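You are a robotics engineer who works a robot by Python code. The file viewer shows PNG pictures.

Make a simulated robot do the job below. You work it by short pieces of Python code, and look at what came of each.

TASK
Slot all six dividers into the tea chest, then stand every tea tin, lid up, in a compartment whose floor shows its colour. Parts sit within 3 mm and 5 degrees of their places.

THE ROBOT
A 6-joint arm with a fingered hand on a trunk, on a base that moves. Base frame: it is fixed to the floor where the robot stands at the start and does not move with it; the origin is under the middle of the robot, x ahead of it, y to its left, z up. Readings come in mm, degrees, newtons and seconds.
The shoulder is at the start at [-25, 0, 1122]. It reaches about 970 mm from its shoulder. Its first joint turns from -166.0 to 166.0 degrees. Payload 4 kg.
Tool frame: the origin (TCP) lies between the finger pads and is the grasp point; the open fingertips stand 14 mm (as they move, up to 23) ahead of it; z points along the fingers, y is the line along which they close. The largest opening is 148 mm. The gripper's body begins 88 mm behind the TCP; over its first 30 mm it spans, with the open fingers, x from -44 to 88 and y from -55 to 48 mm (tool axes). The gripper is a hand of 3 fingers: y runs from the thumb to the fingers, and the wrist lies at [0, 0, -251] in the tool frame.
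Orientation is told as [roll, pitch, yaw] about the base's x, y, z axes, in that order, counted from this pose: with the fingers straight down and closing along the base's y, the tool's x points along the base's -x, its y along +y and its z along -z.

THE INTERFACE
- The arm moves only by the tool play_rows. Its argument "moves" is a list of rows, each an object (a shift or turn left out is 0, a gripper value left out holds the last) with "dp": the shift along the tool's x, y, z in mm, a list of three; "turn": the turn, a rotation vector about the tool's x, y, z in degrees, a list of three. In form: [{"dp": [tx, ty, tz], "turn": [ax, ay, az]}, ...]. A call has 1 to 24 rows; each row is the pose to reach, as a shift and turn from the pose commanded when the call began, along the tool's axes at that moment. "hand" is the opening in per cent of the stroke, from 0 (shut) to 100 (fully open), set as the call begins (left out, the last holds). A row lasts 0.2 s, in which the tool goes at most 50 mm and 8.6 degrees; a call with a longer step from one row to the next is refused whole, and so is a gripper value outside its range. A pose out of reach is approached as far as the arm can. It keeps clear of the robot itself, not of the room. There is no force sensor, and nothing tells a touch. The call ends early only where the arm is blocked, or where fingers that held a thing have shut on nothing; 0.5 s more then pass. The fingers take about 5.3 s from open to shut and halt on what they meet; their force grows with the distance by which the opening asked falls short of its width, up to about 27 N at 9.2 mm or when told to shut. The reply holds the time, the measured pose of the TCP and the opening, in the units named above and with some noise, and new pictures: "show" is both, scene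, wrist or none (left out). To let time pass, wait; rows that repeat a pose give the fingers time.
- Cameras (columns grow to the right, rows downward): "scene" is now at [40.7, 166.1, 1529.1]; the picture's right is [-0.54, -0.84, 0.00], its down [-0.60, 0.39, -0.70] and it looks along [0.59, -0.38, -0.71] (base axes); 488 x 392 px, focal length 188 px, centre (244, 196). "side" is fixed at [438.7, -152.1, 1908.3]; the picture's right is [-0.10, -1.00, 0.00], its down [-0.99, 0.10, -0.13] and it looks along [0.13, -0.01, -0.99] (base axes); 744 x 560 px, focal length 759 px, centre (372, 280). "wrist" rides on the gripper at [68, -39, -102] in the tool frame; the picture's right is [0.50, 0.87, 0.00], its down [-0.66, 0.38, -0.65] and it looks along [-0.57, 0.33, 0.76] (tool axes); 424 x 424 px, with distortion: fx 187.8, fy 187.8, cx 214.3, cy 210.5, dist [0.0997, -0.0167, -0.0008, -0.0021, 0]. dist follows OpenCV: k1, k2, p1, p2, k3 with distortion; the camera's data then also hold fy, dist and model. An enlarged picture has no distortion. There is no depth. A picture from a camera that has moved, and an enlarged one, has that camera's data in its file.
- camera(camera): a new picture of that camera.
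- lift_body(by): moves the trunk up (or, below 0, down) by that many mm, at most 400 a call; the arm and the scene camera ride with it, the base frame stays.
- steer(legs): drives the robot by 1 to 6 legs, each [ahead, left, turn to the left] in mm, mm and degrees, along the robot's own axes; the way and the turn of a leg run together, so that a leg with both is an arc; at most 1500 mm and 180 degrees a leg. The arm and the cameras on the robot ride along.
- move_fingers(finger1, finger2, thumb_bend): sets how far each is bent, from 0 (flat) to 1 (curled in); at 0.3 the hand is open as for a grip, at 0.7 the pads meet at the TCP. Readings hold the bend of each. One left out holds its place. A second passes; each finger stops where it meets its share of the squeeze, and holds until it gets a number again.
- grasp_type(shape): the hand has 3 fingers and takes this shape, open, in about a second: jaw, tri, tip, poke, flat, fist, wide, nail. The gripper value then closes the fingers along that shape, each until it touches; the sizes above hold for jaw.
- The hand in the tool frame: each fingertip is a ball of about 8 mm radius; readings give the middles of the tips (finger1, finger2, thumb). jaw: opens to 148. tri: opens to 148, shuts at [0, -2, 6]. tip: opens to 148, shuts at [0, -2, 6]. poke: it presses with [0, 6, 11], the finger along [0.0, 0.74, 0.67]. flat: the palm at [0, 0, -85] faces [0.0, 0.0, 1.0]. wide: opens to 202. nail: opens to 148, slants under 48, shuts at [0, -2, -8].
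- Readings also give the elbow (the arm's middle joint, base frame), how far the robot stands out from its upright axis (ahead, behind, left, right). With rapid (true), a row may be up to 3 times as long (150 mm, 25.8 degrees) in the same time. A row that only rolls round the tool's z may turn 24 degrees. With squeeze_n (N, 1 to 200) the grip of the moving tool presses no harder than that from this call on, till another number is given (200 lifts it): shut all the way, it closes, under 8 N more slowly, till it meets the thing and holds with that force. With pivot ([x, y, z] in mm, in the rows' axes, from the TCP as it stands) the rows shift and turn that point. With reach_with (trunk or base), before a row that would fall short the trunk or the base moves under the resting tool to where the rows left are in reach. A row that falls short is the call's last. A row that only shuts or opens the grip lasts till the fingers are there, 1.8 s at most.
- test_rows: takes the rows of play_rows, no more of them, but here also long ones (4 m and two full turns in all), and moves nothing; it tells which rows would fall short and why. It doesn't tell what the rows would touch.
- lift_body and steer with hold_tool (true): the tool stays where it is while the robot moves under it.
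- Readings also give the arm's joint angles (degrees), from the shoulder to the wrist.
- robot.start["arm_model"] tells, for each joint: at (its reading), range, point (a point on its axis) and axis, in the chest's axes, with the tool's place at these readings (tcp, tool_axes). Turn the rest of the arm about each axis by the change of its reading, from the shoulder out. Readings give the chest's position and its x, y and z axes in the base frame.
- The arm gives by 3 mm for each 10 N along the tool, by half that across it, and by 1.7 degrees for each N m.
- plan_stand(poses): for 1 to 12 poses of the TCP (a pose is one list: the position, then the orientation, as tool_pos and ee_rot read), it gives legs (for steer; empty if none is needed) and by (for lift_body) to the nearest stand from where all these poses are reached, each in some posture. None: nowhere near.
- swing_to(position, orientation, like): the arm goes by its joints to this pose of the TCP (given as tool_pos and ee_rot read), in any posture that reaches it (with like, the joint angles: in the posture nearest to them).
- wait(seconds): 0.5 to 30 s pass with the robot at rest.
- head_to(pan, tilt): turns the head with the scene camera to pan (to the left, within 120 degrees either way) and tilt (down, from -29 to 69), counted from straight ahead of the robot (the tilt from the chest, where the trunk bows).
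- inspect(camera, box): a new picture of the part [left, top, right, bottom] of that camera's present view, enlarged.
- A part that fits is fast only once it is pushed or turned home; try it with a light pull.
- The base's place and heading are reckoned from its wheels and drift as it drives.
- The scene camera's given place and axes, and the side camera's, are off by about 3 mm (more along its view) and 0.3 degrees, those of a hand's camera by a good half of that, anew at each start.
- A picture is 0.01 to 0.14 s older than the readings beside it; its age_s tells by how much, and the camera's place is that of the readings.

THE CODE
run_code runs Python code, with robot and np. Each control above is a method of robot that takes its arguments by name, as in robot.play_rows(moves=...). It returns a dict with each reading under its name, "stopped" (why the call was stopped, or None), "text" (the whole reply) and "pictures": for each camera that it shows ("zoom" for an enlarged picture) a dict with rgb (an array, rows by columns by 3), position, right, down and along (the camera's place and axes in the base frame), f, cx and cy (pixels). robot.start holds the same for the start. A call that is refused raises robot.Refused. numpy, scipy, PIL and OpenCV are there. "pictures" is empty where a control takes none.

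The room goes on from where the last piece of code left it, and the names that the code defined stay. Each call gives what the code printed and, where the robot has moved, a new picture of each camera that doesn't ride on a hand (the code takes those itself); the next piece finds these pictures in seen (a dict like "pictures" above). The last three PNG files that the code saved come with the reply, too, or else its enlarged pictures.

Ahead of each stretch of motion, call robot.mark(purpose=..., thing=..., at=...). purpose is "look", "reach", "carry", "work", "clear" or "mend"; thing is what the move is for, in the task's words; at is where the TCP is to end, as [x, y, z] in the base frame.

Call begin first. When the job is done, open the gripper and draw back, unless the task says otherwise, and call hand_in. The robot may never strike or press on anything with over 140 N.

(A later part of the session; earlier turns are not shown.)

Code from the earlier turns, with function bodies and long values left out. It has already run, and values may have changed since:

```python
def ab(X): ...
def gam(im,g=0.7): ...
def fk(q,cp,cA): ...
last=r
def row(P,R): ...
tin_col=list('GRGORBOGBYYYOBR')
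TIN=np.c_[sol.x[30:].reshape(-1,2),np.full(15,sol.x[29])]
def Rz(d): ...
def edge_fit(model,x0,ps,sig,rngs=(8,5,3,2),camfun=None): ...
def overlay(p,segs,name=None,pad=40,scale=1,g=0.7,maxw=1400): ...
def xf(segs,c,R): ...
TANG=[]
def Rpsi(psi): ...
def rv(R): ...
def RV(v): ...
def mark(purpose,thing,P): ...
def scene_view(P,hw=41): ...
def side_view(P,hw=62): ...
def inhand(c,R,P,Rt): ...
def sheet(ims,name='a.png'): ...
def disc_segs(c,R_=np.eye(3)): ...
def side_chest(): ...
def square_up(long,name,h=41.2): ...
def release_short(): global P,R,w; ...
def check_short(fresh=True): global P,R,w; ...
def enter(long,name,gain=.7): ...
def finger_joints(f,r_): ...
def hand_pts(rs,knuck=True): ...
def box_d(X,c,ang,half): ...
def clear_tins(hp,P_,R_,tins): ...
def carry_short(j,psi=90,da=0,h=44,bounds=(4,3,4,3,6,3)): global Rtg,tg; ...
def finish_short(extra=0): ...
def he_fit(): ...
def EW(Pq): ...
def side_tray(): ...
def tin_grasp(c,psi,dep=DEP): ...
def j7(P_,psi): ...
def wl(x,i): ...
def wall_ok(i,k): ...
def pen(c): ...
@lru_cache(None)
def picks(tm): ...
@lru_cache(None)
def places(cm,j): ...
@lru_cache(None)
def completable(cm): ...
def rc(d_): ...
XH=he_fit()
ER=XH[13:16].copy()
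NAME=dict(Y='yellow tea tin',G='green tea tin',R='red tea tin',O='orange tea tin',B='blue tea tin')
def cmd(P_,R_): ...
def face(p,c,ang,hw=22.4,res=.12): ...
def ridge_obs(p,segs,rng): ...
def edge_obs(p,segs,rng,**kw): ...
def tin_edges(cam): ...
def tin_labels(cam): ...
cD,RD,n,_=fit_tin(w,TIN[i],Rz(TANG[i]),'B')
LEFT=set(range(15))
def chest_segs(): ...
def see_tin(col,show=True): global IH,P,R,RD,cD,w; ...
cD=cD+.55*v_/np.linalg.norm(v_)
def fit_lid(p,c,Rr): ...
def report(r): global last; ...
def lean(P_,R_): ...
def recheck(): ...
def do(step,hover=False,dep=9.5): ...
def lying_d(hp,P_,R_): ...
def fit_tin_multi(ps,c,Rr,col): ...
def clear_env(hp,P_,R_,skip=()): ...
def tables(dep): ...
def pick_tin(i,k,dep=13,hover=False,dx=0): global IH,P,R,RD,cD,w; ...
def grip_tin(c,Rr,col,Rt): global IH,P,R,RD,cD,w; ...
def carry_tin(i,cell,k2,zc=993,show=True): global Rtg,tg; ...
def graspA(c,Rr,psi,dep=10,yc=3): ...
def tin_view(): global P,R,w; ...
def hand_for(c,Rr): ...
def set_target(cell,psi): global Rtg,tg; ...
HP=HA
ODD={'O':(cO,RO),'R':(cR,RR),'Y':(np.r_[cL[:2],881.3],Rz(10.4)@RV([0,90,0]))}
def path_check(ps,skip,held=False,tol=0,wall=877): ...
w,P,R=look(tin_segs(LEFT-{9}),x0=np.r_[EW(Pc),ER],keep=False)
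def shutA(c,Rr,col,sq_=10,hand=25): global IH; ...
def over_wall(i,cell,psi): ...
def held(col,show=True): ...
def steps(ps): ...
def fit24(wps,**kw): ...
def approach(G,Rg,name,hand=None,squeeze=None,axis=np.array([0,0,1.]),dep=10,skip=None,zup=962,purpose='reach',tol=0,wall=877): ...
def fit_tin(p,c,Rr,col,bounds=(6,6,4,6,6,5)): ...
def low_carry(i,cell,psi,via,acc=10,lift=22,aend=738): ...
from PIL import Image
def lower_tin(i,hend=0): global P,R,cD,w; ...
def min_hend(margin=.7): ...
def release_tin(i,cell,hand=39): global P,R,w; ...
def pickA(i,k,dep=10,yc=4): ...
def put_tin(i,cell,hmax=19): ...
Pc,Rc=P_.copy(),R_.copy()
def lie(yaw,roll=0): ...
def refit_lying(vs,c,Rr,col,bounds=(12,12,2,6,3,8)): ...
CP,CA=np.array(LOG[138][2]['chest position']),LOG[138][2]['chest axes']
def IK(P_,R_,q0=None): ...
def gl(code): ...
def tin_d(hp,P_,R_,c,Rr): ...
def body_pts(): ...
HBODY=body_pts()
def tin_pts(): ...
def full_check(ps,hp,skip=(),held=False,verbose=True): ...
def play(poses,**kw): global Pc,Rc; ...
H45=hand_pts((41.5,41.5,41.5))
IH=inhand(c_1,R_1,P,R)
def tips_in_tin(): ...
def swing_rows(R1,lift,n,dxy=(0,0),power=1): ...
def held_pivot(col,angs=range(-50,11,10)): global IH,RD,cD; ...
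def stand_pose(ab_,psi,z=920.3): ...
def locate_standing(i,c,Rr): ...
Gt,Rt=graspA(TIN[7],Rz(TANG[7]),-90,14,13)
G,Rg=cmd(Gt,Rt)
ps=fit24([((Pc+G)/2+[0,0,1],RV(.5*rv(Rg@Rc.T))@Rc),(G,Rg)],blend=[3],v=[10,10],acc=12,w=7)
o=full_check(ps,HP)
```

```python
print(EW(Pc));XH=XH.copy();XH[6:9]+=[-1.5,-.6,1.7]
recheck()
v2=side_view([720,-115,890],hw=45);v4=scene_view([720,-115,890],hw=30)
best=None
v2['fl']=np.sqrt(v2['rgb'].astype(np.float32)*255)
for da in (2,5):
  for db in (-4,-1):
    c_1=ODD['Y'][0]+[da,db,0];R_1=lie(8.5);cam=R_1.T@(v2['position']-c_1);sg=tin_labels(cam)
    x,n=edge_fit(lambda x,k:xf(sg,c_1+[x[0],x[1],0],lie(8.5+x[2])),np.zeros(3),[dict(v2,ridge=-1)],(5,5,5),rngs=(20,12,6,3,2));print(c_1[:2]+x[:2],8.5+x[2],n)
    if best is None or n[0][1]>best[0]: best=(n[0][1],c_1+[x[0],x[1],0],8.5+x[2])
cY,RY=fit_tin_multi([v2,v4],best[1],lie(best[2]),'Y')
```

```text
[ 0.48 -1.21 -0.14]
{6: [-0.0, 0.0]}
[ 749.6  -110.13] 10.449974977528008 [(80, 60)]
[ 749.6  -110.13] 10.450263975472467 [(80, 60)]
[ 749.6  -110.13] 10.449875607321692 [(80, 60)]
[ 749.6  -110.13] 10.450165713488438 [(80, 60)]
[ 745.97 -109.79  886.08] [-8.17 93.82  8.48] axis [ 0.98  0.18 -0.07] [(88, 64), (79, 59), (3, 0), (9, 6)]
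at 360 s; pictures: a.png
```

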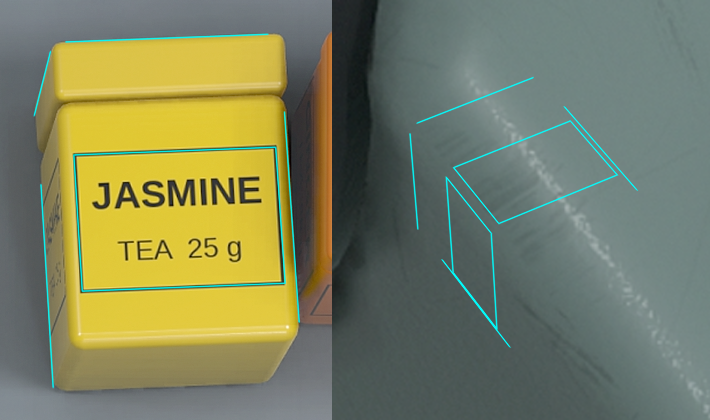

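```python
ODD['Y']=(best[1].copy(),lie(best[2]))
def pickC(i,k,dep=13.5,yc=12.5,**kw):
    Gt,Rt=graspA(TIN[i],Rz(TANG[i]),k,dep,yc);G,Rg=cmd(Gt,Rt)
    approach(G,Rg,NAME[tin_col[i]],skip=i,dep=dep,hand=44,**kw)
    shutA(TIN[i],Rz(TANG[i]),tin_col[i],sq_=20,hand=20);tips_in_tin();assert 38<last['opening']<52
pickC(6,0)
```

```text
rows 21 clear 14.9 10.3 wall 790 reach 609
t 364.3 cmd [ 733.5 -176.2  911.7] fk-cmd [-0.2 -0.   1.7] tips y [20.1, 19.7, -40.4] chest z 1126.8 
t 365.7 cmd [ 733.5 -176.2  911.7] fk-cmd [-0.1 -0.   1.7] tips y [10.9, 11.5, -20.5] chest z 1126.8 
held [(109, 102), (63, 50)] slip [ 0.26 -5.17 -2.03] [ 3.59 -0.38  0.48] 44.5 [[27.9, 10.9, 4.2], [-28.6, 11.5, 4.8], [0.4, -20.5, 1.9]]
tips in tin [[-27.8, 4.2, -13.3], [28.7, 5.3, -14.2], [-0.0, -27.1, -13.2]] alpha 3.6 tin axis [-0.01  0.06  1.  ]
at 366 s; pictures: scene, side, a.png
```

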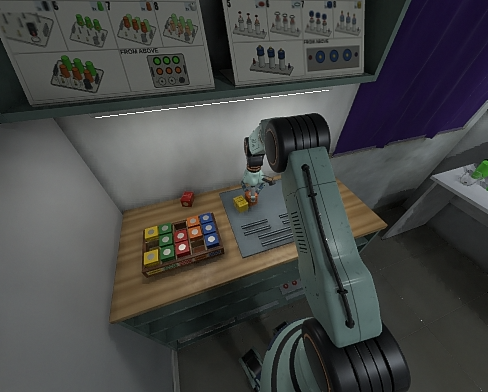

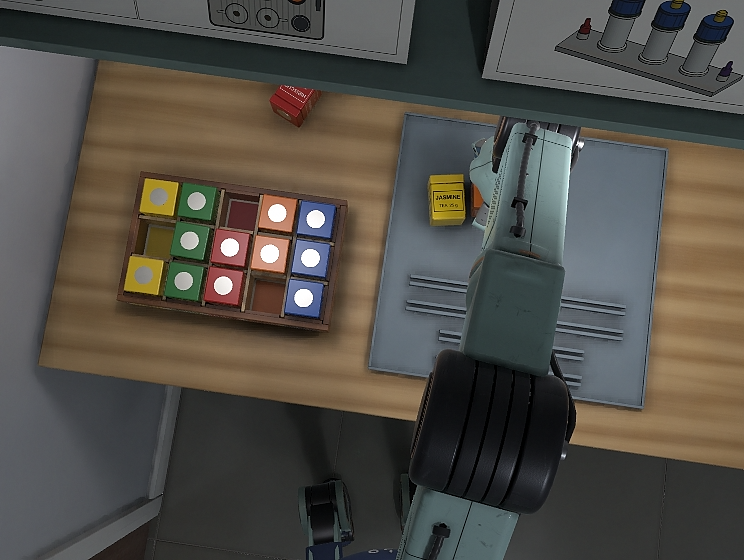

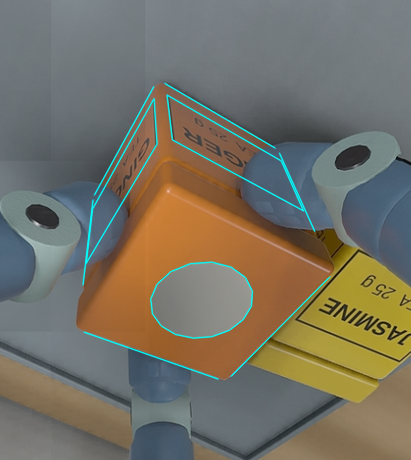

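```python
carry_tin(6,(-1,-1),0,zc=984)
n=see_tin('O');tips_in_tin();print(min_hend())
```

```text
rows 24 clear 5.3 5.8 wall 789 reach 613
t 370.9 cmd [554.5 102.9 956.6] fk-cmd [-0.4 -0.2  1.2] tips y [10.9, 12.4, -20.7] chest z 1126.8 
pnp [(446, 319)] true-cmd [-2.35 -1.74  0.24] [0.28 0.06 0.02]
tin [(102, 87), (60, 52)] in hand [ 0.25  7.51 -9.58] top [-1.16 -0.03 44.17] bottom [-1.32  0.88  4.18] rot [0.84 0.14 0.35]
tips in tin [[-27.7, 3.9, -13.4], [29.4, 5.9, -14.9], [0.1, -27.5, -13.4]] alpha 3.0 tin axis [ 0.   -0.01  1.  ]
25.0
at 371 s; pictures: scene, side, a.png
```

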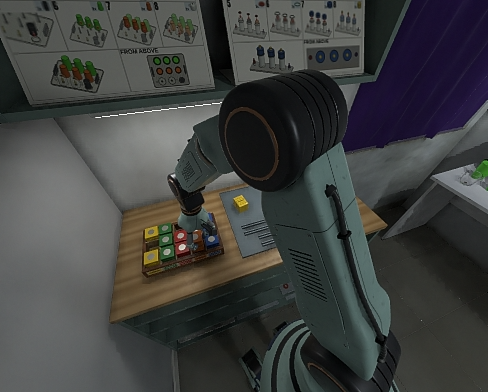

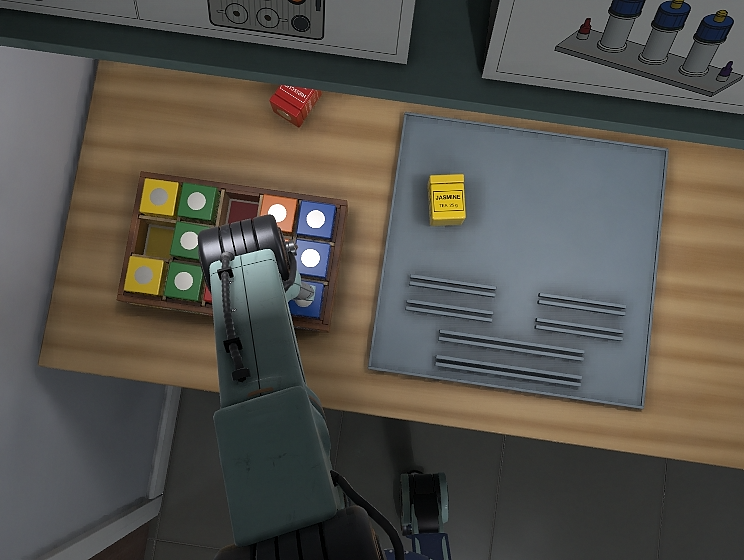

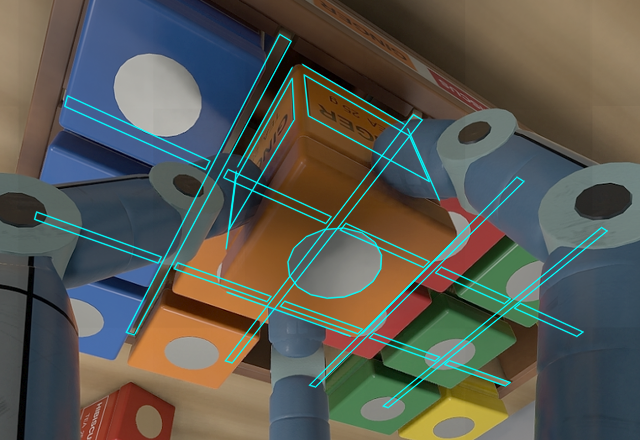

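```python
assert lower_tin(6,23.5)
release_tin(6,(-1,-1),hand=41)
vr=side_view([825,120,880],hw=50);Image.fromarray(gam(vr['rgb'])).save('/tmp/s1.png')
vs_=scene_view([835,115,875],hw=30);Image.fromarray(gam(vs_['rgb'])).save('/tmp/s2.png')
```

```text
t 372.9 cmd [555.6 102.8 936. ] fk-cmd [ 0.3 -0.4  2.5] tips y [10.9, 12.4, -22.1] chest z 1126.8 
pnp [(429, 330)] true-cmd [-2.12 -2.44  1.61] [-0.02  0.11 -0.14]
lowered [(65, 62)] [ 0.75 -0.45 24.02] slip [-0.49  0.18  0.79]
t 374.2 cmd [555.6 102.8 936. ] fk-cmd [-0.1 -0.9  2.7] tips y [19.2, 18.9, -36.9] chest z 1126.9 
pnp [(501, 369)] true-cmd [-1.95 -2.26  2.18] [-0.07  0.04 -0.17]
released [(82, 82)] [0.68 1.18 0.29] [-0.01  0.32  0.07] 59.4 [[33.6, 19.2, 5.9], [-33.8, 18.9, 6.3], [-0.8, -36.9, 5.3]]
at 374 s; pictures: scene, side, a.png, s1.png, s2.png
```

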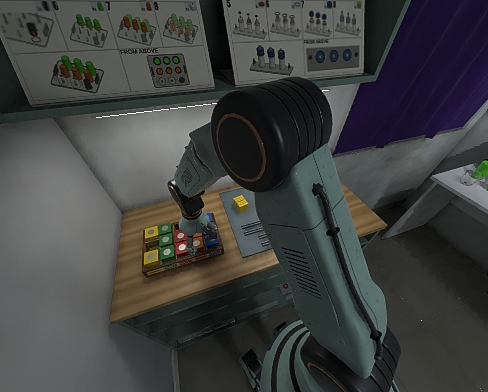

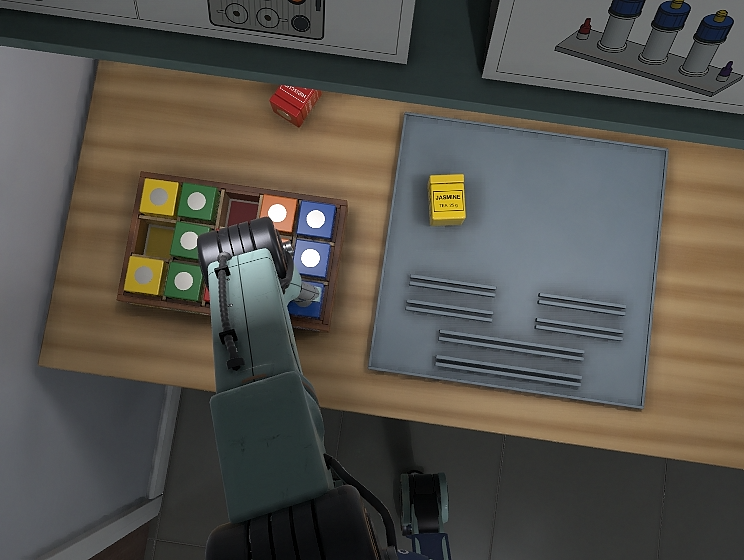

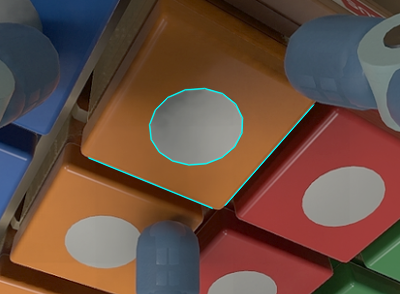

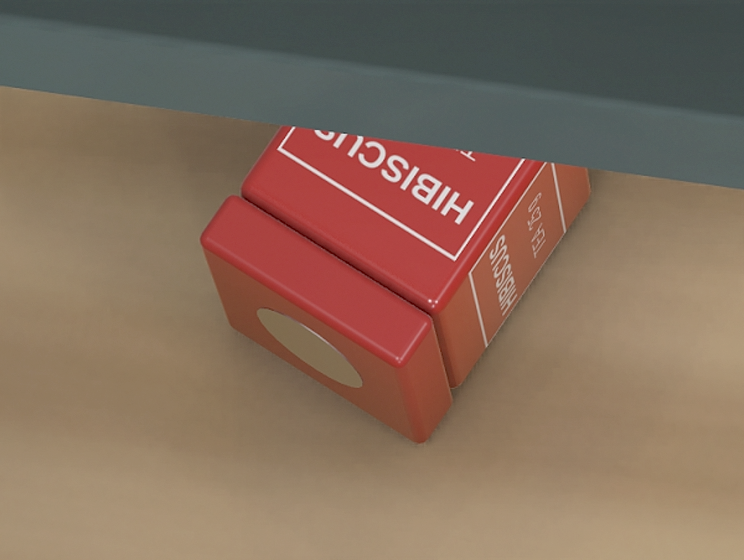

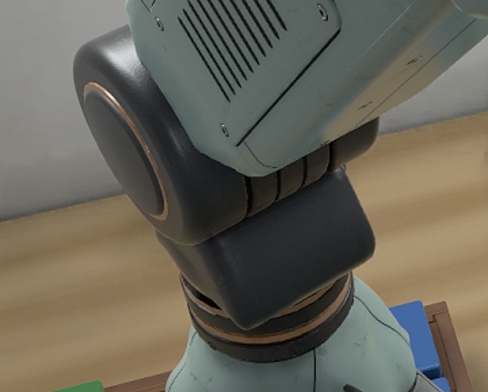

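```python
vr['fl']=np.sqrt(vr['rgb'].astype(np.float32)*255)
c_1=np.r_[ODD['R'][0][:2],873.2];y_1=np.degrees(np.arctan2(ODD['R'][1][1,2],ODD['R'][1][0,2]));cam=lie(y_1).T@(vr['position']-c_1);sg=[tin_edges(cam),tin_labels(cam)]
x,n=edge_fit(lambda x,k:xf(sg[k],c_1+[x[0],x[1],0],lie(y_1+x[2])),np.zeros(3),[vr,dict(vr,ridge=1)],(5,5,5),rngs=(12,6,3,2))
cR,yR=c_1+[x[0],x[1],0],y_1+x[2];print(c_1,y_1,cR,yR,n);ODD['R']=(cR,lie(yR))
sheet([overlay(vr,xf(sg[0]+sg[1],cR,lie(yR)),maxw=500)])
for th in (58,55,50,45,40,30,20,10,0):
    Rg=Rz(yR)@RV([0,th,0])@Rpsi(-90);pin=cR+Rz(yR)@[-13,0,0];G=pin-Rg@[0,17,5.5]
    q,e=IK(G,Rg,[20,40,0,80,-40,50,-120]);hp=np.r_[H45,HBODY]
    print(th,G.round(0),q.round(0),round(e,2),'elbow',ab(fk(q,CP,CA)[2][3]).round(0),'wrist',(G-251*Rg[:,2]).round(0),clear_env(hp,G,Rg),((hp[:,:3]@Rg.T+G)[:,0]+hp[:,3]).max().round(0),tin_d(H45,G,Rg,*ODD['R']))
```

```text
[810.32 126.1  873.2 ] 154.89157731502638 [810.5  126.12 873.2 ] 154.91015129944924 [(116, 89), (84, 70)]
58 [826. 119. 891.] [-19.  54.   0.  80. -94.  47. -48.] 0.0 elbow [ 431.   70. 1269.] wrist [ 633.  209. 1024.] (14.3, 14.8, 861.6) 859.0 [ 4.7  4.7 18.1]
55 [827. 118. 890.] [-18.  53.   0.  79. -90.  45. -52.] 0.0 elbow [ 431.   66. 1273.] wrist [ 641.  206. 1034.] (18.8, 18.9, 861.6) 861.0 [ 4.7  4.7 16.4]
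50 [828. 118. 890.] [-17.  52.   0.  78. -81.  42. -60.] 0.0 elbow [ 432.   59. 1279.] wrist [ 654.  199. 1051.] (28.1, 26.8, 861.8) 865.0 [ 4.7  4.7 13.3]
45 [830. 117. 889.] [-16.  52.   0.  75. -72.  39. -70.] 0.0 elbow [ 434.   53. 1281.] wrist [ 669.  192. 1067.] (38.1, 37.9, 862.0) 868.0 [4.7 4.7 9.8]
40 [831. 117. 888.] [-14.  52.   0.  73. -61.  38. -81.] 0.0 elbow [ 437.   46. 1282.] wrist [ 685.  185. 1081.] (48.2, 46.4, 862.2) 871.0 [4.7 4.7 6. ]
30 [833. 116. 886.] [ -12.   53.    0.   65.  -39.   41. -103.] 0.0 elbow [ 447.   35. 1273.] wrist [ 719.  169. 1104.] (61.0, 62.9, 862.7) 877.0 [ 4.7  4.7 -2.1]
20 [835. 115. 884.] [  -9.   56.    0.   54.  -21.   50. -120.] 0.0 elbow [ 461.   25. 1251.] wrist [ 757.  151. 1120.] (68.8, 79.3, 863.2) 884.0 [ 4.7  4.7 -2.3]
10 [837. 114. 882.] [  -6.   64.    0.   38.   -9.   64. -132.] 0.0 elbow [ 479.   16. 1206.] wrist [ 797.  132. 1129.] (77.2, 86.9, 863.9) 894.0 [4.7 4.7 0.5]
0 [838. 113. 879.] [  -4.   76.    0.   12.   -1.   83. -137.] 10.8 elbow [ 493.    5. 1126.] wrist [ 838.  113. 1130.] (86.0, 94.9, 864.5) 910.0 [4.7 4.7 1.3]
at 374 s; pictures: a.png
```

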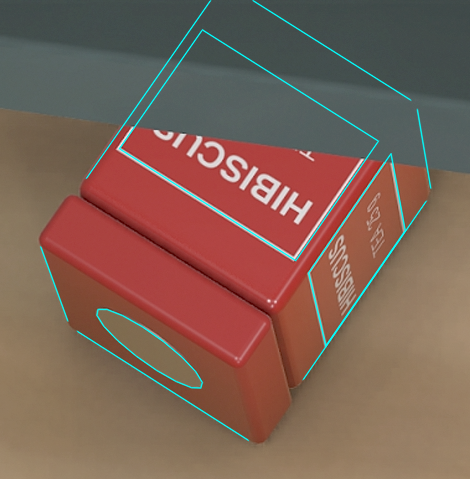

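```python
Rgt=Rz(yR)@RV([0,51,0])@Rpsi(-90);pin=cR+Rz(yR)@[-13,0,-1];Gt=pin-Rgt@[0,17,5.5];G,Rg=cmd(Gt,Rgt)
dv=rv(Rg@Rc.T);back=Rz(yR)@[1,0,0]
ps=fit24([(Pc+[0,0,26],Rc),(G+back*42+[0,0,66],RV(.98*dv)@Rc),(G+back*10+[0,0,16],Rg),(G,Rg)],blend=[(16,40),(25,20),3],v=[22,42,18,9])
o=full_check(ps,H45)
print(robot.test_rows(moves=[row(*x) for x in ps[:24]])['text'])
```

```text
[556. 103. 943.] [-12.  21. 111.   2.  40. -66.] dq 1 e 0.0 el [ 331. 1431.] [ 28.   6.  99. 147. 928. 628. 161.]
[560. 103. 955.] [-12.  21. 109.  -0.  41. -65.] dq 2 e 0.0 el [ 327. 1434.] [ 40.  18.  99. 153. 941. 630. 166.]
[573. 105. 960.] [-14.  21. 107.  -5.  43. -64.] dq 5 e 0.0 el [ 329. 1431.] [ 45.  23.  99. 158. 946. 636. 178.]
[593. 108. 961.] [-15.  23. 104. -11.  44. -63.] dq 7 e 0.0 el [ 336. 1424.] [ 44.  22.  99. 162. 944. 645. 197.]
[615. 112. 960.] [-17.  26. 100. -19.  45. -62.] dq 7 e 0.0 el [ 344. 1415.] [ 40.  18.  99. 168. 940. 661. 217.]
[637. 115. 959.] [-18.  28.  97. -26.  46. -62.] dq 7 e 0.0 el [ 351. 1405.] [ 37.  14.  99. 177. 937. 679. 235.]
[660. 118. 958.] [-19.  30.  94. -33.  47. -62.] dq 7 e 0.0 el [ 359. 1395.] [ 34.  12.  99. 190. 934. 697. 251.]
[682. 122. 958.] [-20.  33.  92. -40.  47. -62.] dq 7 e 0.0 el [ 365. 1384.] [ 31.   9.  99. 201. 932. 714. 264.]
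[705. 125. 957.] [-21.  35.  90. -47.  47. -62.] dq 7 e 0.0 el [ 372. 1374.] [ 29.   7.  98. 203. 930. 735. 275.]
[727. 128. 956.] [-21.  37.  88. -54.  47. -62.] dq 7 e 0.0 el [ 379. 1363.] [ 28.   9.  83. 205. 928. 760. 283.]
[750. 131. 955.] [-21.  39.  87. -62.  47. -62.] dq 8 e 0.0 el [ 385. 1352.] [ 33.  16.  68. 211. 927. 783. 289.]
[769. 134. 955.] [-21.  41.  85. -69.  46. -62.] dq 7 e 0.0 el [ 391. 1342.] [ 38.  32.  55. 219. 927. 804. 291.]
[787. 136. 950.] [-21.  43.  84. -75.  45. -62.] dq 6 e 0.0 el [ 398. 1331.] [ 47.  36.  42. 226. 923. 821. 291.]
[801. 133. 937.] [-20.  46.  83. -79.  44. -61.] dq 4 e 0.0 el [ 408. 1317.] [ 44.  39.  24. 225. 910. 836. 287.]
[810. 129. 922.] [-19.  48.  81. -80.  44. -60.] dq 2 e 0.0 el [ 415. 1305.] [ 39.  35.  10. 221. 895. 845. 282.]
[818. 125. 908.] [-18.  50.  80. -82.  43. -59.] dq 2 e 0.0 el [ 423. 1293.] [ 36.  31.   5. 219. 881. 853. 278.]
[823. 123. 899.] [-18.  51.  79. -82.  43. -59.] dq 1 e 0.0 el [ 427. 1285.] [ 31.  26.   5. 217. 872. 858. 275.]
[828. 121. 891.] [-17.  52.  78. -83.  42. -59.] dq 1 e 0.0 el [ 431. 1278.] [ 27.  24.   5. 215. 864. 862. 274.]
[830. 120. 888.] [-17.  53.  77. -83.  42. -59.] dq 1 e 0.0 el [ 433. 1275.] [ 25.  24.   5. 213. 861. 864. 273.]
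min chest,tins,odd,rail,z [[25.4, 5.8, 4.7, 146.8, 860.8]] max a,b [864. 291.] steps [22.7  7.7] 19
every row is in reach
fingertips at the last pose, as now bent (base frame): [[808.0, -101.0, 870.0], [850.0, -49.0, 870.0], [857.0, -97.0, 914.0]]
at 374 s; pictures: scene, side
```

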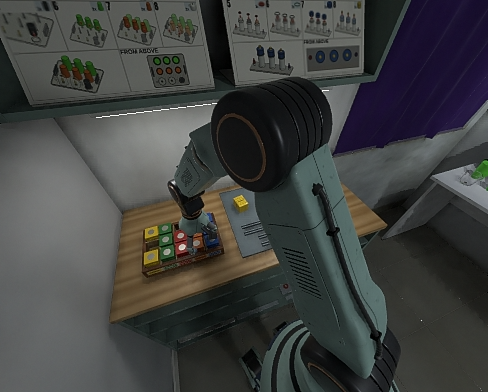

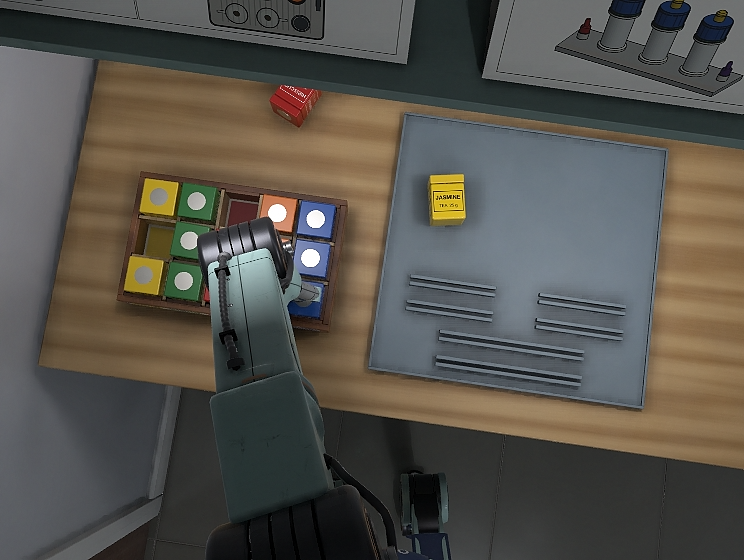

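```python
ps=fit24([(Pc+[0,0,36],Rc),(G+back*44+[0,0,76],RV(.98*dv)@Rc),(G+back*10+[0,0,16],Rg),(G,Rg)],blend=[(24,40),(25,25),3],v=[22,42,18,9])
o=full_check(ps,H45,verbose=False);assert o[:,:,:4].min()>3 and len(ps)<=24
mark('mend',NAME['R'],G);play(ps,hand=45)
def see_lying(key):
    global IH
    tin_view();c_,R_,n,sg=fit_tin(w,*ODD[key],key);print(n,c_-ODD[key][0],rv(R_@ODD[key][1].T));IH=inhand(c_,R_,P,R);tips_in_tin()
    sheet([overlay(w,sg,maxw=600,pad=200)])
see_lying('R')
```

```text
min chest,tins,odd,rail,z [[25.4, 5.4, 4.7, 146.6, 860.8]] max a,b [864. 292.] steps [21.8  7.4] 20
t 378.7 cmd [829.7 119.9 887.8] fk-cmd [ 0.3 -1.   2.9] tips y [20.9, 21.0, -41.0] chest z 1126.8 
[(144, 101), (100, 94)] [ 1.97  1.46 -1.35] [-0.32  0.2  -0.14]
tips in tin [[3.0, 37.8, -9.6], [2.8, -34.2, -9.6], [-44.8, 2.0, -49.1]] alpha 39.0 tin axis [-0.91  0.43  0.  ]
at 379 s; pictures: scene, side, a.png
```

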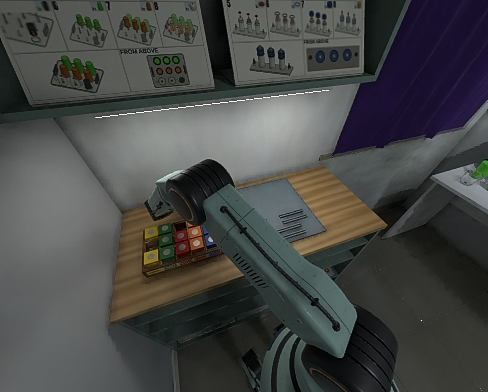

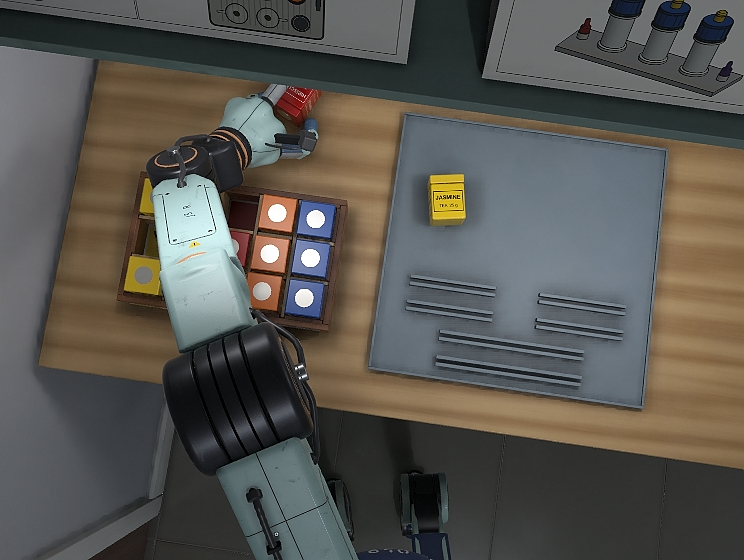

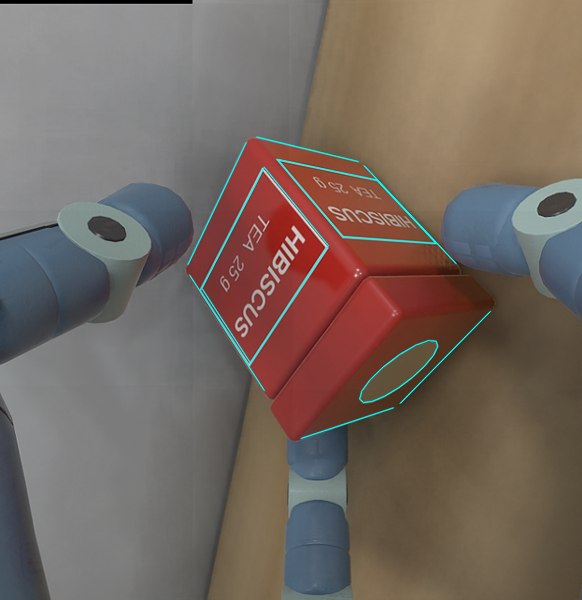

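```python
Q=Pc+ODD['R'][1]@[-1,-1.6,-4]
mark('mend',NAME['R'],Q)
IH=(IH[0]-Rc.T@(Q-Pc),IH[1])
play([(Q,Rc)]*5,hand=24,squeeze_n=20)
held('R');tips_in_tin()
def stand_rows(ab_,psi,z,n,clear=8,floor=850):
    cS,RS,Ps,Rs=stand_pose(ab_,psi,z)
    m=IH[0]+IH[1]@[0,0,-31];m0=Pc+Rc@m;m1=Ps+Rs@m;dv=rv(Rs@Rc.T);tp=tin_pts()[:,:3]-m;ps=[]
    ww=np.minimum(1,np.minimum(np.arange(1,n+1)/3,np.arange(n,0,-1)/3.5));ss=np.cumsum(ww)/ww.sum()
    f0=(m0+tp@Rc.T)[:,2].min();f1=(m1+tp@Rs.T)[:,2].min()
    for k,s_ in enumerate(ss):
        R_=RV(dv*s_)@Rc;mm=m0+(m1-m0)*s_;cl=min(clear,3.5*(k+1),5+2*(n-1-k));mm[2]=f0+(f1-f0)*s_+cl-(tp@R_.T)[:,2].min();ps.append((mm-R_@m,R_))
    return cS,RS,Ps,Rs,ps+[(Ps+[0,0,1.5],Rs),(Ps+[0,0,-1.5],Rs)]
cS,RS,Ps,Rs,ps=stand_rows([757,108],8,912,19)
o=full_check(ps,hand_pts((33,33,27)),skip=('R',),held=True)
print(robot.test_rows(moves=[row(*x) for x in ps[:24]])['text'])
```

```text
t 380.2 cmd [834.  119.6 888.8] fk-cmd [ 0.4 -0.8  1.9] tips y [11.3, 11.3, -20.7] chest z 1126.8 
held [(63, 45), (40, 21)] slip [-2.28  1.7   4.47] [7.9  0.61 5.39] 45.8 [[26.2, 11.3, 4.0], [-28.1, 11.3, 4.9], [0.1, -20.7, 2.3]]
tips in tin [[-10.1, 27.2, -19.3], [-6.5, -26.9, -15.9], [-31.8, -1.7, -39.4]] alpha 46.7 tin axis [-0.86  0.49 -0.13]
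[833. 119. 892.] [-17.  52.  76. -79.  41. -62.] dq 3 e 0.0 el [ 433. 1278.] [ 34.  32.  99. 217. 868. 859. 270.] [105.  99.  99. 267. 847. 882. 149.]
[830. 118. 895.] [-16.  51.  76. -73.  39. -65.] dq 6 e 0.0 el [ 432. 1285.] [ 41.  39.  99. 215. 871. 857. 263.] [102.  99.  99. 265. 851. 878. 151.]
[826. 116. 899.] [-15.  49.  76. -63.  37. -71.] dq 10 e 0.0 el [ 432. 1294.] [ 50.  45.  99. 212. 873. 853. 252.] [ 98.  99.  99. 263. 852. 872. 153.]
[822. 115. 903.] [-13.  48.  75. -52.  36. -78.] dq 11 e 0.0 el [ 432. 1302.] [ 48.  54.  99. 210. 878. 849. 239.] [ 93.  99.  99. 260. 853. 866. 154.]
[818. 113. 907.] [-12.  47.  74. -41.  35. -85.] dq 11 e 0.0 el [ 432. 1308.] [ 47.  55.  99. 206. 881. 847. 224.] [ 87.  99.  99. 258. 853. 862. 155.]
[814. 111. 910.] [-10.  46.  73. -30.  35. -92.] dq 11 e 0.0 el [ 434. 1312.] [ 47.  52.  99. 202. 885. 844. 208.] [ 82.  94.  99. 255. 853. 857. 156.]
[810. 109. 912.] [ -8.  46.  72. -19.  36. -99.] dq 11 e 0.0 el [ 436. 1315.] [ 48.  50.  99. 197. 888. 841. 190.] [ 76.  89.  99. 252. 854. 852. 156.]
[806. 107. 914.] [  -6.   45.   71.   -9.   38. -105.] dq 10 e 0.0 el [ 439. 1316.] [ 49.  48.  99. 191. 891. 838. 171.] [ 71.  84.  99. 247. 854. 847. 156.]
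[802. 105. 915.] [  -4.   45.   70.    0.   40. -110.] dq 9 e 0.0 el [ 442. 1316.] [ 49.  48.  99. 184. 893. 835. 161.] [ 67.  79.  99. 242. 854. 841. 155.]
[797. 103. 915.] [  -2.   46.   70.    9.   43. -115.] dq 8 e 0.0 el [ 446. 1314.] [ 47.  47.  99. 176. 895. 831. 154.] [ 62.  75.  99. 237. 855. 836. 154.]
[793. 101. 915.] [   0.   46.   69.   16.   45. -118.] dq 8 e 0.0 el [ 450. 1312.] [ 43.  45.  99. 167. 897. 827. 147.] [ 58.  71.  99. 231. 855. 829. 152.]
[788.  99. 914.] [   2.   47.   69.   23.   48. -121.] dq 7 e 0.0 el [ 454. 1308.] [ 39.  42.  93. 158. 895. 828. 142.] [ 55.  67.  99. 226. 856. 823. 150.]
[784.  97. 912.] [   4.   48.   68.   30.   51. -123.] dq 7 e 0.0 el [ 459. 1303.] [ 35.  39.  85. 148. 891. 833. 137.] [ 52.  64.  99. 221. 856. 816. 148.]
[779.  96. 910.] [   6.   49.   68.   36.   54. -125.] dq 6 e 0.0 el [ 464. 1296.] [ 31.  36.  77. 137. 886. 837. 132.] [ 50.  61.  99. 217. 856. 809. 145.]
[774.  94. 907.] [   8.   50.   68.   42.   57. -126.] dq 6 e 0.0 el [ 469. 1289.] [ 26.  33.  70. 126. 881. 839. 126.] [ 48.  58.  99. 213. 857. 802. 142.]
[769.  93. 903.] [   9.   51.   68.   47.   60. -128.] dq 5 e 0.0 el [ 473. 1281.] [ 22.  29.  63. 114. 875. 840. 121.] [ 44.  55.  99. 209. 857. 794. 139.]
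[764.  92. 900.] [  11.   53.   69.   52.   62. -129.] dq 4 e 0.0 el [ 477. 1274.] [ 19.  25.  58. 104. 870. 839. 118.] [ 41.  52.  99. 207. 858. 788. 135.]
[761.  91. 896.] [  12.   54.   69.   55.   64. -129.] dq 3 e 0.0 el [ 480. 1268.] [ 16.  22.  55.  97. 866. 838. 116.] [ 39.  51.  99. 206. 857. 783. 133.]
[759.  91. 893.] [  12.   54.   69.   56.   65. -129.] dq 1 e 0.0 el [ 482. 1264.] [ 14.  20.  54.  92. 862. 837. 115.] [ 38.  50.  99. 205. 855. 781. 132.]
[759.  91. 889.] [  12.   55.   69.   56.   64. -130.] dq 0 e 0.0 el [ 483. 1261.] [ 12.  18.  53.  91. 859. 837. 115.] [ 38.  50.  99. 205. 852. 781. 132.]
[759.  91. 886.] [  12.   55.   69.   56.   64. -130.] dq 0 e 0.0 el [ 484. 1259.] [ 10.  16.  52.  89. 856. 837. 115.] [ 38.  50.  99. 205. 848. 781. 132.]
min chest,tins,odd,rail,z [[10.3, 16.5, 51.8, 89.4, 855.8], [37.7, 50.4, 99.0, 205.0, 847.1]] max a,b [882. 270.] steps [6.4 6.5] 21
every row is in reach
fingertips at the last pose, as now bent (base frame): [[734.0, -77.0, 891.0], [788.0, -83.0, 894.0], [759.0, -104.0, 871.0]]
at 380 s; pictures: scene, side, a.png
```

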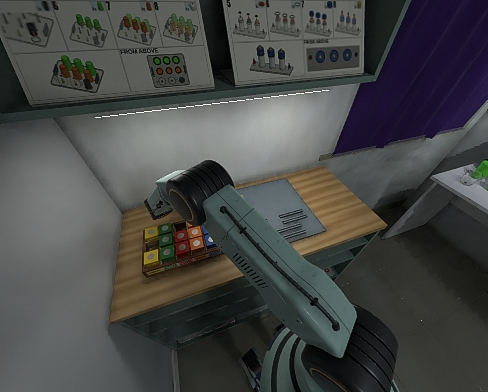

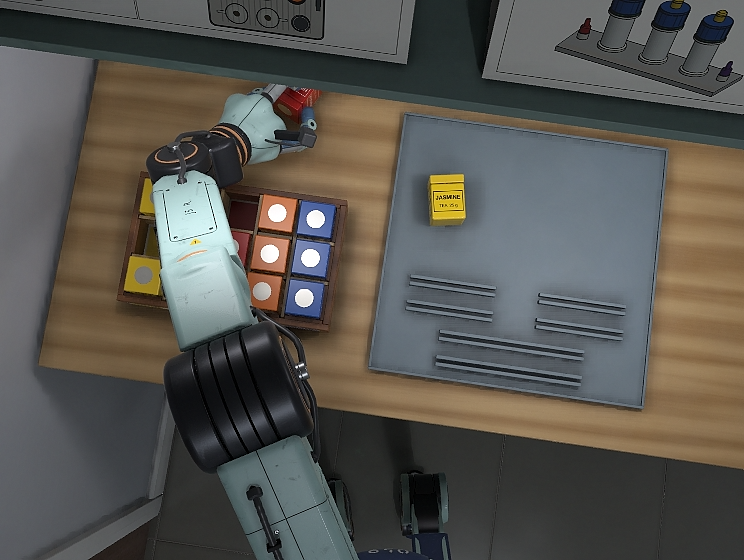

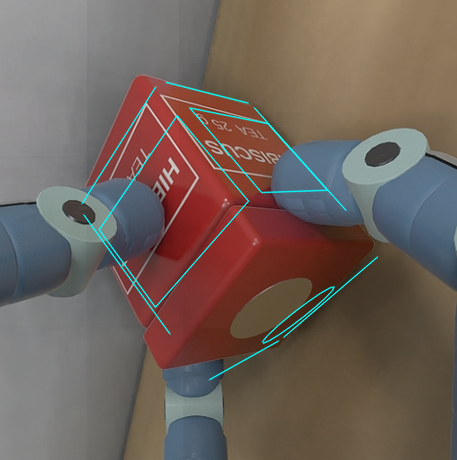

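```python
IH=inhand(*ODD['R'],Pc+EW(Pc),RV(ER)@Rc);IH=(IH[0]+[0,-5,1],IH[1])
held_pivot('R',angs=range(-30,1,6))
cS,RS,Ps,Rs,ps=stand_rows([760,108],8,912,18)
o=full_check(ps,hand_pts((33,33,22)),skip=('R',),held=True)
print(robot.test_rows(moves=[row(*x) for x in ps[:24]])['text'])
```

```text
0 [(120, 76), (74, 65)] [[26.2, 11.3, 4.0], [-28.1, 11.3, 4.9], [0.1, -20.7, 2.3]]
tips in tin [[-0.1, 27.0, -13.4], [-1.1, -27.3, -13.7], [-28.6, 1.6, -29.0]] alpha 32.8 tin axis [-0.9   0.43  0.11]
[833. 119. 893.] [-17.  52.  76. -79.  41. -62.] dq 3 e 0.0 el [ 433. 1278.] [ 34.  32.  99. 217. 869. 856. 271.] [108.  99.  99. 267. 852. 884. 148.]
[830. 119. 899.] [-16.  51.  76. -72.  40. -66.] dq 7 e 0.0 el [ 431. 1285.] [ 44.  41.  99. 218. 874. 853. 267.] [103.  99.  99. 265. 856. 881. 149.]
[825. 118. 904.] [-15.  50.  74. -62.  39. -72.] dq 10 e 0.0 el [ 431. 1293.] [ 50.  49.  99. 218. 879. 849. 260.] [ 97.  99.  99. 263. 857. 877. 151.]
[821. 117. 908.] [-14.  49.  73. -52.  39. -77.] dq 10 e 0.0 el [ 431. 1299.] [ 48.  56.  99. 216. 883. 846. 251.] [ 91.  99.  99. 261. 857. 872. 152.]
[817. 116. 911.] [-13.  48.  72. -43.  40. -83.] dq 10 e 0.0 el [ 432. 1303.] [ 47.  53.  99. 213. 886. 843. 240.] [ 85.  97.  99. 259. 857. 867. 153.]
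[812. 114. 913.] [-11.  47.  70. -33.  41. -88.] dq 9 e 0.0 el [ 434. 1306.] [ 48.  51.  99. 210. 889. 841. 228.] [ 79.  92.  99. 258. 857. 862. 154.]
[808. 113. 915.] [-10.  47.  69. -24.  42. -93.] dq 9 e 0.0 el [ 436. 1307.] [ 49.  49.  99. 206. 892. 838. 213.] [ 74.  87.  99. 255. 857. 856. 154.]
[804. 111. 917.] [ -8.  47.  68. -16.  44. -97.] dq 8 e 0.0 el [ 439. 1307.] [ 50.  48.  99. 201. 894. 835. 198.] [ 69.  82.  99. 250. 857. 850. 154.]
[799. 110. 917.] [  -6.   47.   66.   -8.   46. -100.] dq 8 e 0.0 el [ 443. 1307.] [ 48.  48.  99. 195. 896. 831. 181.] [ 65.  78.  99. 245. 857. 844. 153.]
[795. 108. 917.] [  -5.   47.   65.   -1.   48. -103.] dq 7 e 0.0 el [ 447. 1305.] [ 46.  48.  99. 189. 898. 827. 165.] [ 61.  73.  99. 239. 858. 837. 152.]
[790. 107. 917.] [  -3.   48.   64.    6.   51. -105.] dq 7 e 0.0 el [ 451. 1303.] [ 42.  46.  99. 182. 900. 828. 158.] [ 58.  69.  99. 233. 858. 830. 150.]
[786. 105. 916.] [  -1.   48.   64.   12.   53. -107.] dq 6 e 0.0 el [ 455. 1300.] [ 38.  44.  99. 174. 900. 833. 151.] [ 54.  66.  99. 227. 858. 823. 148.]
[781. 103. 914.] [   1.   49.   63.   18.   55. -109.] dq 6 e 0.0 el [ 459. 1296.] [ 35.  40.  99. 165. 896. 839. 145.] [ 52.  62.  99. 222. 858. 816. 146.]
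[776. 102. 912.] [   3.   50.   63.   24.   57. -110.] dq 6 e 0.0 el [ 463. 1291.] [ 32.  36.  99. 156. 892. 844. 140.] [ 49.  59.  99. 217. 858. 808. 143.]
[771. 100. 909.] [   4.   51.   63.   30.   59. -111.] dq 6 e 0.0 el [ 468. 1287.] [ 29.  32.  97. 146. 887. 848. 135.] [ 45.  56.  99. 213. 858. 800. 140.]
[767.  99. 906.] [   6.   51.   64.   34.   61. -112.] dq 5 e 0.0 el [ 471. 1282.] [ 26.  29.  91. 137. 883. 849. 131.] [ 42.  53.  99. 209. 858. 793. 137.]
[764.  98. 903.] [   7.   52.   64.   37.   62. -112.] dq 3 e 0.0 el [ 474. 1278.] [ 23.  26.  87. 130. 879. 850. 128.] [ 40.  52.  99. 208. 857. 789. 135.]
[762.  97. 900.] [   7.   52.   64.   39.   62. -112.] dq 2 e 0.0 el [ 475. 1275.] [ 21.  25.  84. 126. 876. 850. 126.] [ 38.  51.  99. 207. 855. 786. 134.]
[762.  97. 896.] [   7.   53.   64.   39.   62. -113.] dq 0 e 0.0 el [ 476. 1273.] [ 19.  25.  82. 124. 872. 850. 126.] [ 38.  51.  99. 207. 852. 786. 134.]
[762.  97. 893.] [   7.   53.   64.   39.   62. -113.] dq 0 e 0.0 el [ 477. 1271.] [ 17.  25.  80. 122. 869. 850. 126.] [ 38.  51.  99. 207. 848. 786. 134.]
min chest,tins,odd,rail,z [[17.0, 25.1, 80.3, 121.9, 869.1], [38.4, 51.1, 99.0, 206.8, 848.5]] max a,b [884. 271.] steps [6.7 6.2] 20
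every row is in reach
fingertips at the last pose, as now bent (base frame): [[738.0, -71.0, 897.0], [793.0, -76.0, 896.0], [763.0, -102.0, 881.0]]
at 380 s; pictures: scene, side, a.png
```

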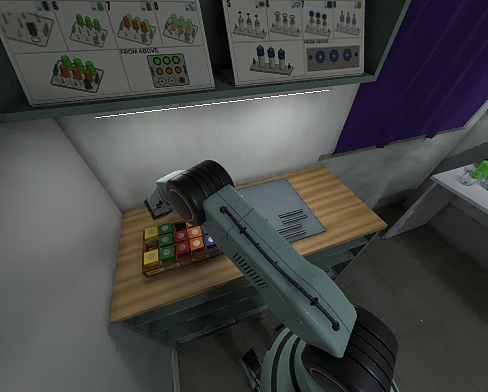

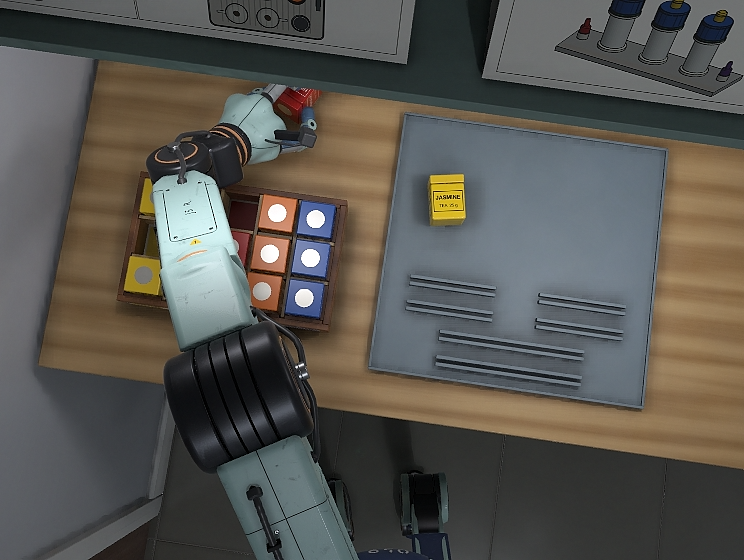

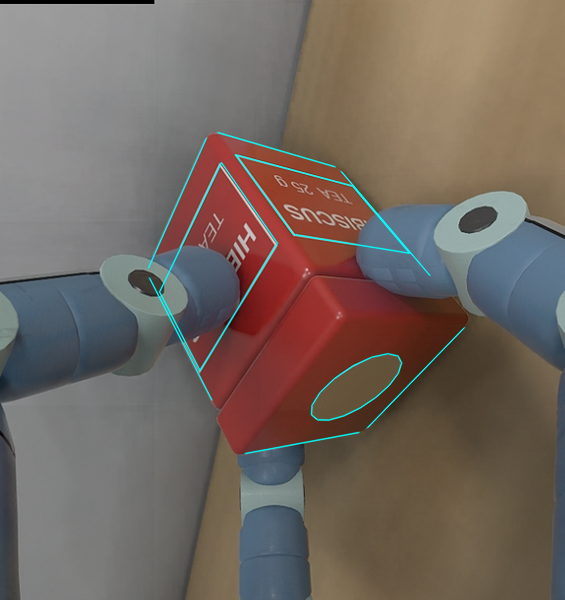

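```python
mark('mend',NAME['R'],Ps);play(ps);ODD.pop('R')
held('R',show=False);tips_in_tin();print(cD-cS,rv(RD@RS.T))
assert np.linalg.norm(rv(RD@RS.T))<8 and abs((cD-cS)[2])<4
play([(Pc,Rc)],hand=44)
locate_standing(4,np.r_[cD[:2],912],Rz((rv(RD)[2]+45)%90-45))
held('R',show=False);print('hand err',TIN[4]-cD,rv(Rz(TANG[4])@RD.T));tips_in_tin()
```

```text
t 384.6 cmd [762.5  97.4 893.4] fk-cmd [ 1.6 -1.   3.1] tips y [12.9, 12.2, -20.7] chest z 1126.8 
held [(123, 87), (68, 57)] slip [-0.17  0.89  0.08] [ 0.45 -0.02  0.48] 45.3 [[27.4, 12.9, 3.8], [-28.5, 12.2, 5.5], [0.1, -20.7, 2.3]]
tips in tin [[0.3, 28.3, -12.9], [-0.5, -27.6, -14.0], [-29.2, 1.4, -29.7]] alpha 33.2 tin axis [0.   0.01 1.  ]
[ 0.05  0.8  -1.09] [-0.47  0.18 -0.42]
t 385.9 cmd [762.5  97.4 893.4] fk-cmd [ 1.7 -1.2  1.8] tips y [19.7, 20.0, -39.4] chest z 1126.8 
blob [760.16 107.93 912.  ]
[760.08 107.87 912.  ] 9.350101244768682 [(114, 80)]
held [(140, 85), (108, 86)] slip [ 0.    0.68 -0.85] [-0.1  -0.14 -0.04] 65.2 [[35.0, 19.7, 6.1], [-35.3, 20.0, 5.9], [0.0, -39.4, 6.0]]
hand err [ 0.06 -1.03  0.01] [  0.24  -0.32 -89.64]
tips in tin [[7.3, 35.8, -12.2], [6.0, -34.5, -11.1], [-43.0, 1.5, -44.0]] alpha 33.1 tin axis [0.   0.01 1.  ]
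at 386 s; pictures: scene, side, a.png
```

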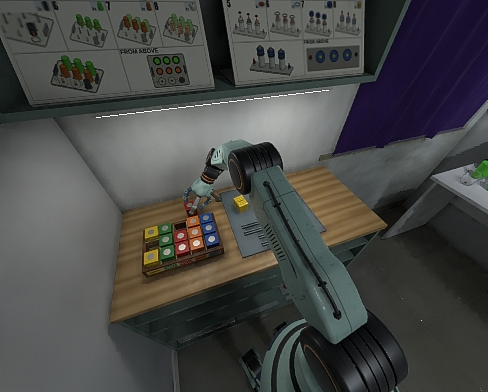

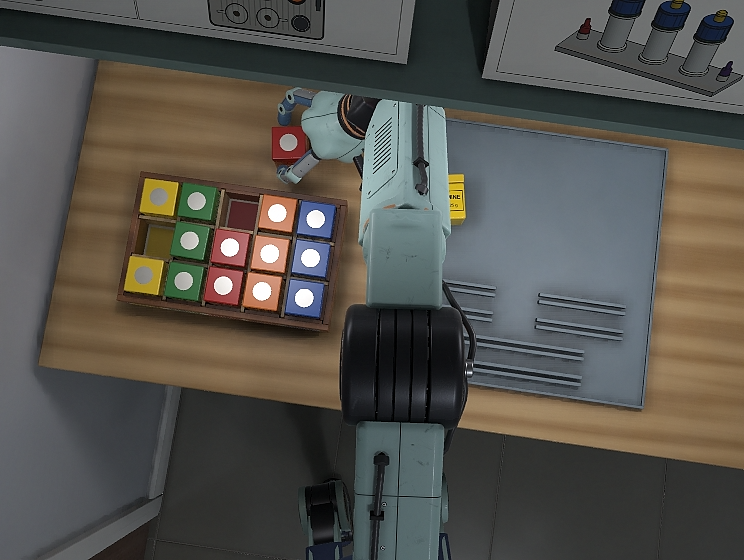

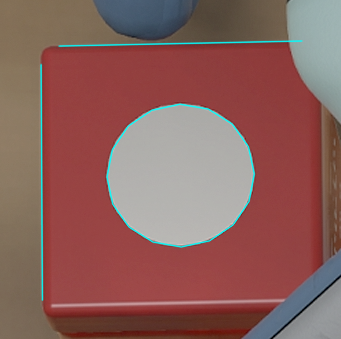

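```python
LEFT.add(4)
Gt,Rt=graspA(TIN[4],Rz(TANG[4]),0,13,12.5);G,Rg=cmd(Gt,Rt)
ps=fit24([((Pc+G)/2+[0,0,1],RV(.5*rv(Rg@Rc.T))@Rc),(G,Rg)],blend=[3],v=[10,10],acc=14,w=7.5)
o=full_check(ps,HP,verbose=False);assert o[:,:,:4].min()>1.5
mark('reach',NAME['R'],G);play(ps)
shutA(TIN[4],Rz(TANG[4]),'R',sq_=20,hand=21);tips_in_tin();assert 38<last['opening']<52
Pt,Rt=set_target((1,0),0)
dv=rv(Rt@Rc.T)
ps=fit24([(Pc+[0,0,22],Rc),(np.array([745,Pt[1],Pt[2]+40]),RV(.95*dv)@Rc),(np.array([722,Pt[1],Pt[2]+48]),Rt),(Pt+[0,0,46],Rt)],blend=[(10,20),(18,12),(10,14)],v=[16,24,22,22],acc=7)
o=full_check(ps,hand_pts((31,31,21)),skip=(4,),held=True)
```

```text
min chest,tins,odd,rail,z [[15.0, 2.8, 82.4, 123.8, 860.9]] max a,b [849. 168.] steps [2.3 6.9] 9
t 388.0 cmd [763.6  97.4 903.8] fk-cmd [ 0.7 -0.1  2.1] tips y [19.7, 20.0, -39.4] chest z 1126.8 
t 389.3 cmd [763.6  97.4 903.8] fk-cmd [ 0.6 -0.5  1.4] tips y [11.1, 11.2, -21.0] chest z 1126.8 
held [(109, 95), (62, 48)] slip [-0.18 -4.78 -2.01] [3.93 0.3  0.5 ] 44.1 [[28.0, 11.1, 6.0], [-28.0, 11.2, 5.0], [0.0, -21.0, 1.5]]
tips in tin [[-28.1, 4.2, -14.9], [27.9, 4.7, -13.6], [0.1, -27.9, -12.5]] alpha 3.9 tin axis [-0.01  0.07  1.  ]
[764.  97. 907.] [ -5.  51.  59.  -1.  62. -81.] dq 1 e 0.0 el [ 457. 1285.] [ 21.  26.  99. 181. 894. 834. 168.] [ 40.  52.  99. 201. 854. 788. 129.]
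[764.  97. 916.] [ -5.  50.  59.  -1.  63. -81.] dq 1 e 0.0 el [ 455. 1289.] [ 27.  27.  99. 187. 903. 834. 168.] [ 40.  52.  99. 201. 863. 788. 129.]
[762. 102. 925.] [ -5.  49.  59.  -0.  64. -80.] dq 1 e 0.0 el [ 452. 1293.] [ 34.  28.  99. 195. 912. 833. 171.] [ 39.  51.  99. 204. 872. 786. 134.]
[758. 115. 934.] [ -6.  49.  59.   0.  64. -78.] dq 3 e 0.0 el [ 448. 1298.] [ 36.  30.  99. 207. 920. 828. 180.] [ 35.  49.  99. 213. 881. 781. 146.]
[752. 133. 942.] [ -7.  48.  59.   1.  64. -74.] dq 3 e 0.0 el [ 444. 1302.] [ 38.  35.  99. 221. 928. 822. 193.] [ 31.  46.  99. 226. 890. 775. 163.]
[747. 147. 948.] [ -8.  47.  60.   2.  64. -71.] dq 3 e 0.0 el [ 440. 1307.] [ 41.  42.  99. 233. 934. 817. 203.] [ 27.  41.  99. 237. 897. 769. 176.]
[739. 155. 954.] [ -9.  46.  62.   2.  63. -70.] dq 2 e 0.0 el [ 434. 1315.] [ 44.  37.  99. 236. 939. 808. 208.] [ 19.  32.  99. 242. 902. 761. 183.]
[727. 155. 958.] [ -9.  43.  65.   3.  62. -69.] dq 4 e 0.0 el [ 426. 1328.] [ 46.  33.  99. 233. 943. 796. 208.] [ 10.  21.  99. 238. 906. 749. 184.]
[708. 155. 959.] [-10.  40.  71.   3.  59. -68.] dq 6 e 0.0 el [ 415. 1344.] [ 46.  32.  99. 226. 945. 778. 208.] [  8.   8.  99. 232. 908. 730. 184.]
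[691. 155. 959.] [-11.  38.  76.   2.  57. -68.] dq 5 e 0.0 el [ 404. 1357.] [ 44.  23.  99. 220. 944. 761. 208.] [  7.   8.  99. 228. 908. 713. 184.]
[678. 155. 958.] [-11.  36.  79.   2.  55. -67.] dq 4 e 0.0 el [ 397. 1366.] [ 44.  22.  99. 215. 944. 747. 208.] [  7.   8.  99. 225. 907. 700. 184.]
[668. 155. 958.] [-12.  35.  82.   2.  54. -67.] dq 2 e 0.0 el [ 391. 1372.] [ 43.  22.  99. 213. 944. 737. 208.] [  7.   8.  99. 223. 907. 690. 184.]
[662. 155. 958.] [-12.  34.  83.   2.  53. -67.] dq 1 e 0.0 el [ 388. 1376.] [ 43.  21.  99. 212. 944. 732. 208.] [  6.   8.  99. 222. 907. 684. 184.]
[660. 155. 958.] [-12.  34.  84.   2.  53. -67.] dq 0 e 0.0 el [ 387. 1377.] [ 43.  21.  99. 211. 944. 730. 208.] [  6.   8.  99. 222. 907. 682. 184.]
min chest,tins,odd,rail,z [[20.7, 21.4, 99.0, 180.8, 894.0], [6.3, 7.6, 99.0, 200.7, 853.7]] max a,b [834. 208.] steps [20.   2.8] 14
at 389 s; pictures: scene, side, a.png
```

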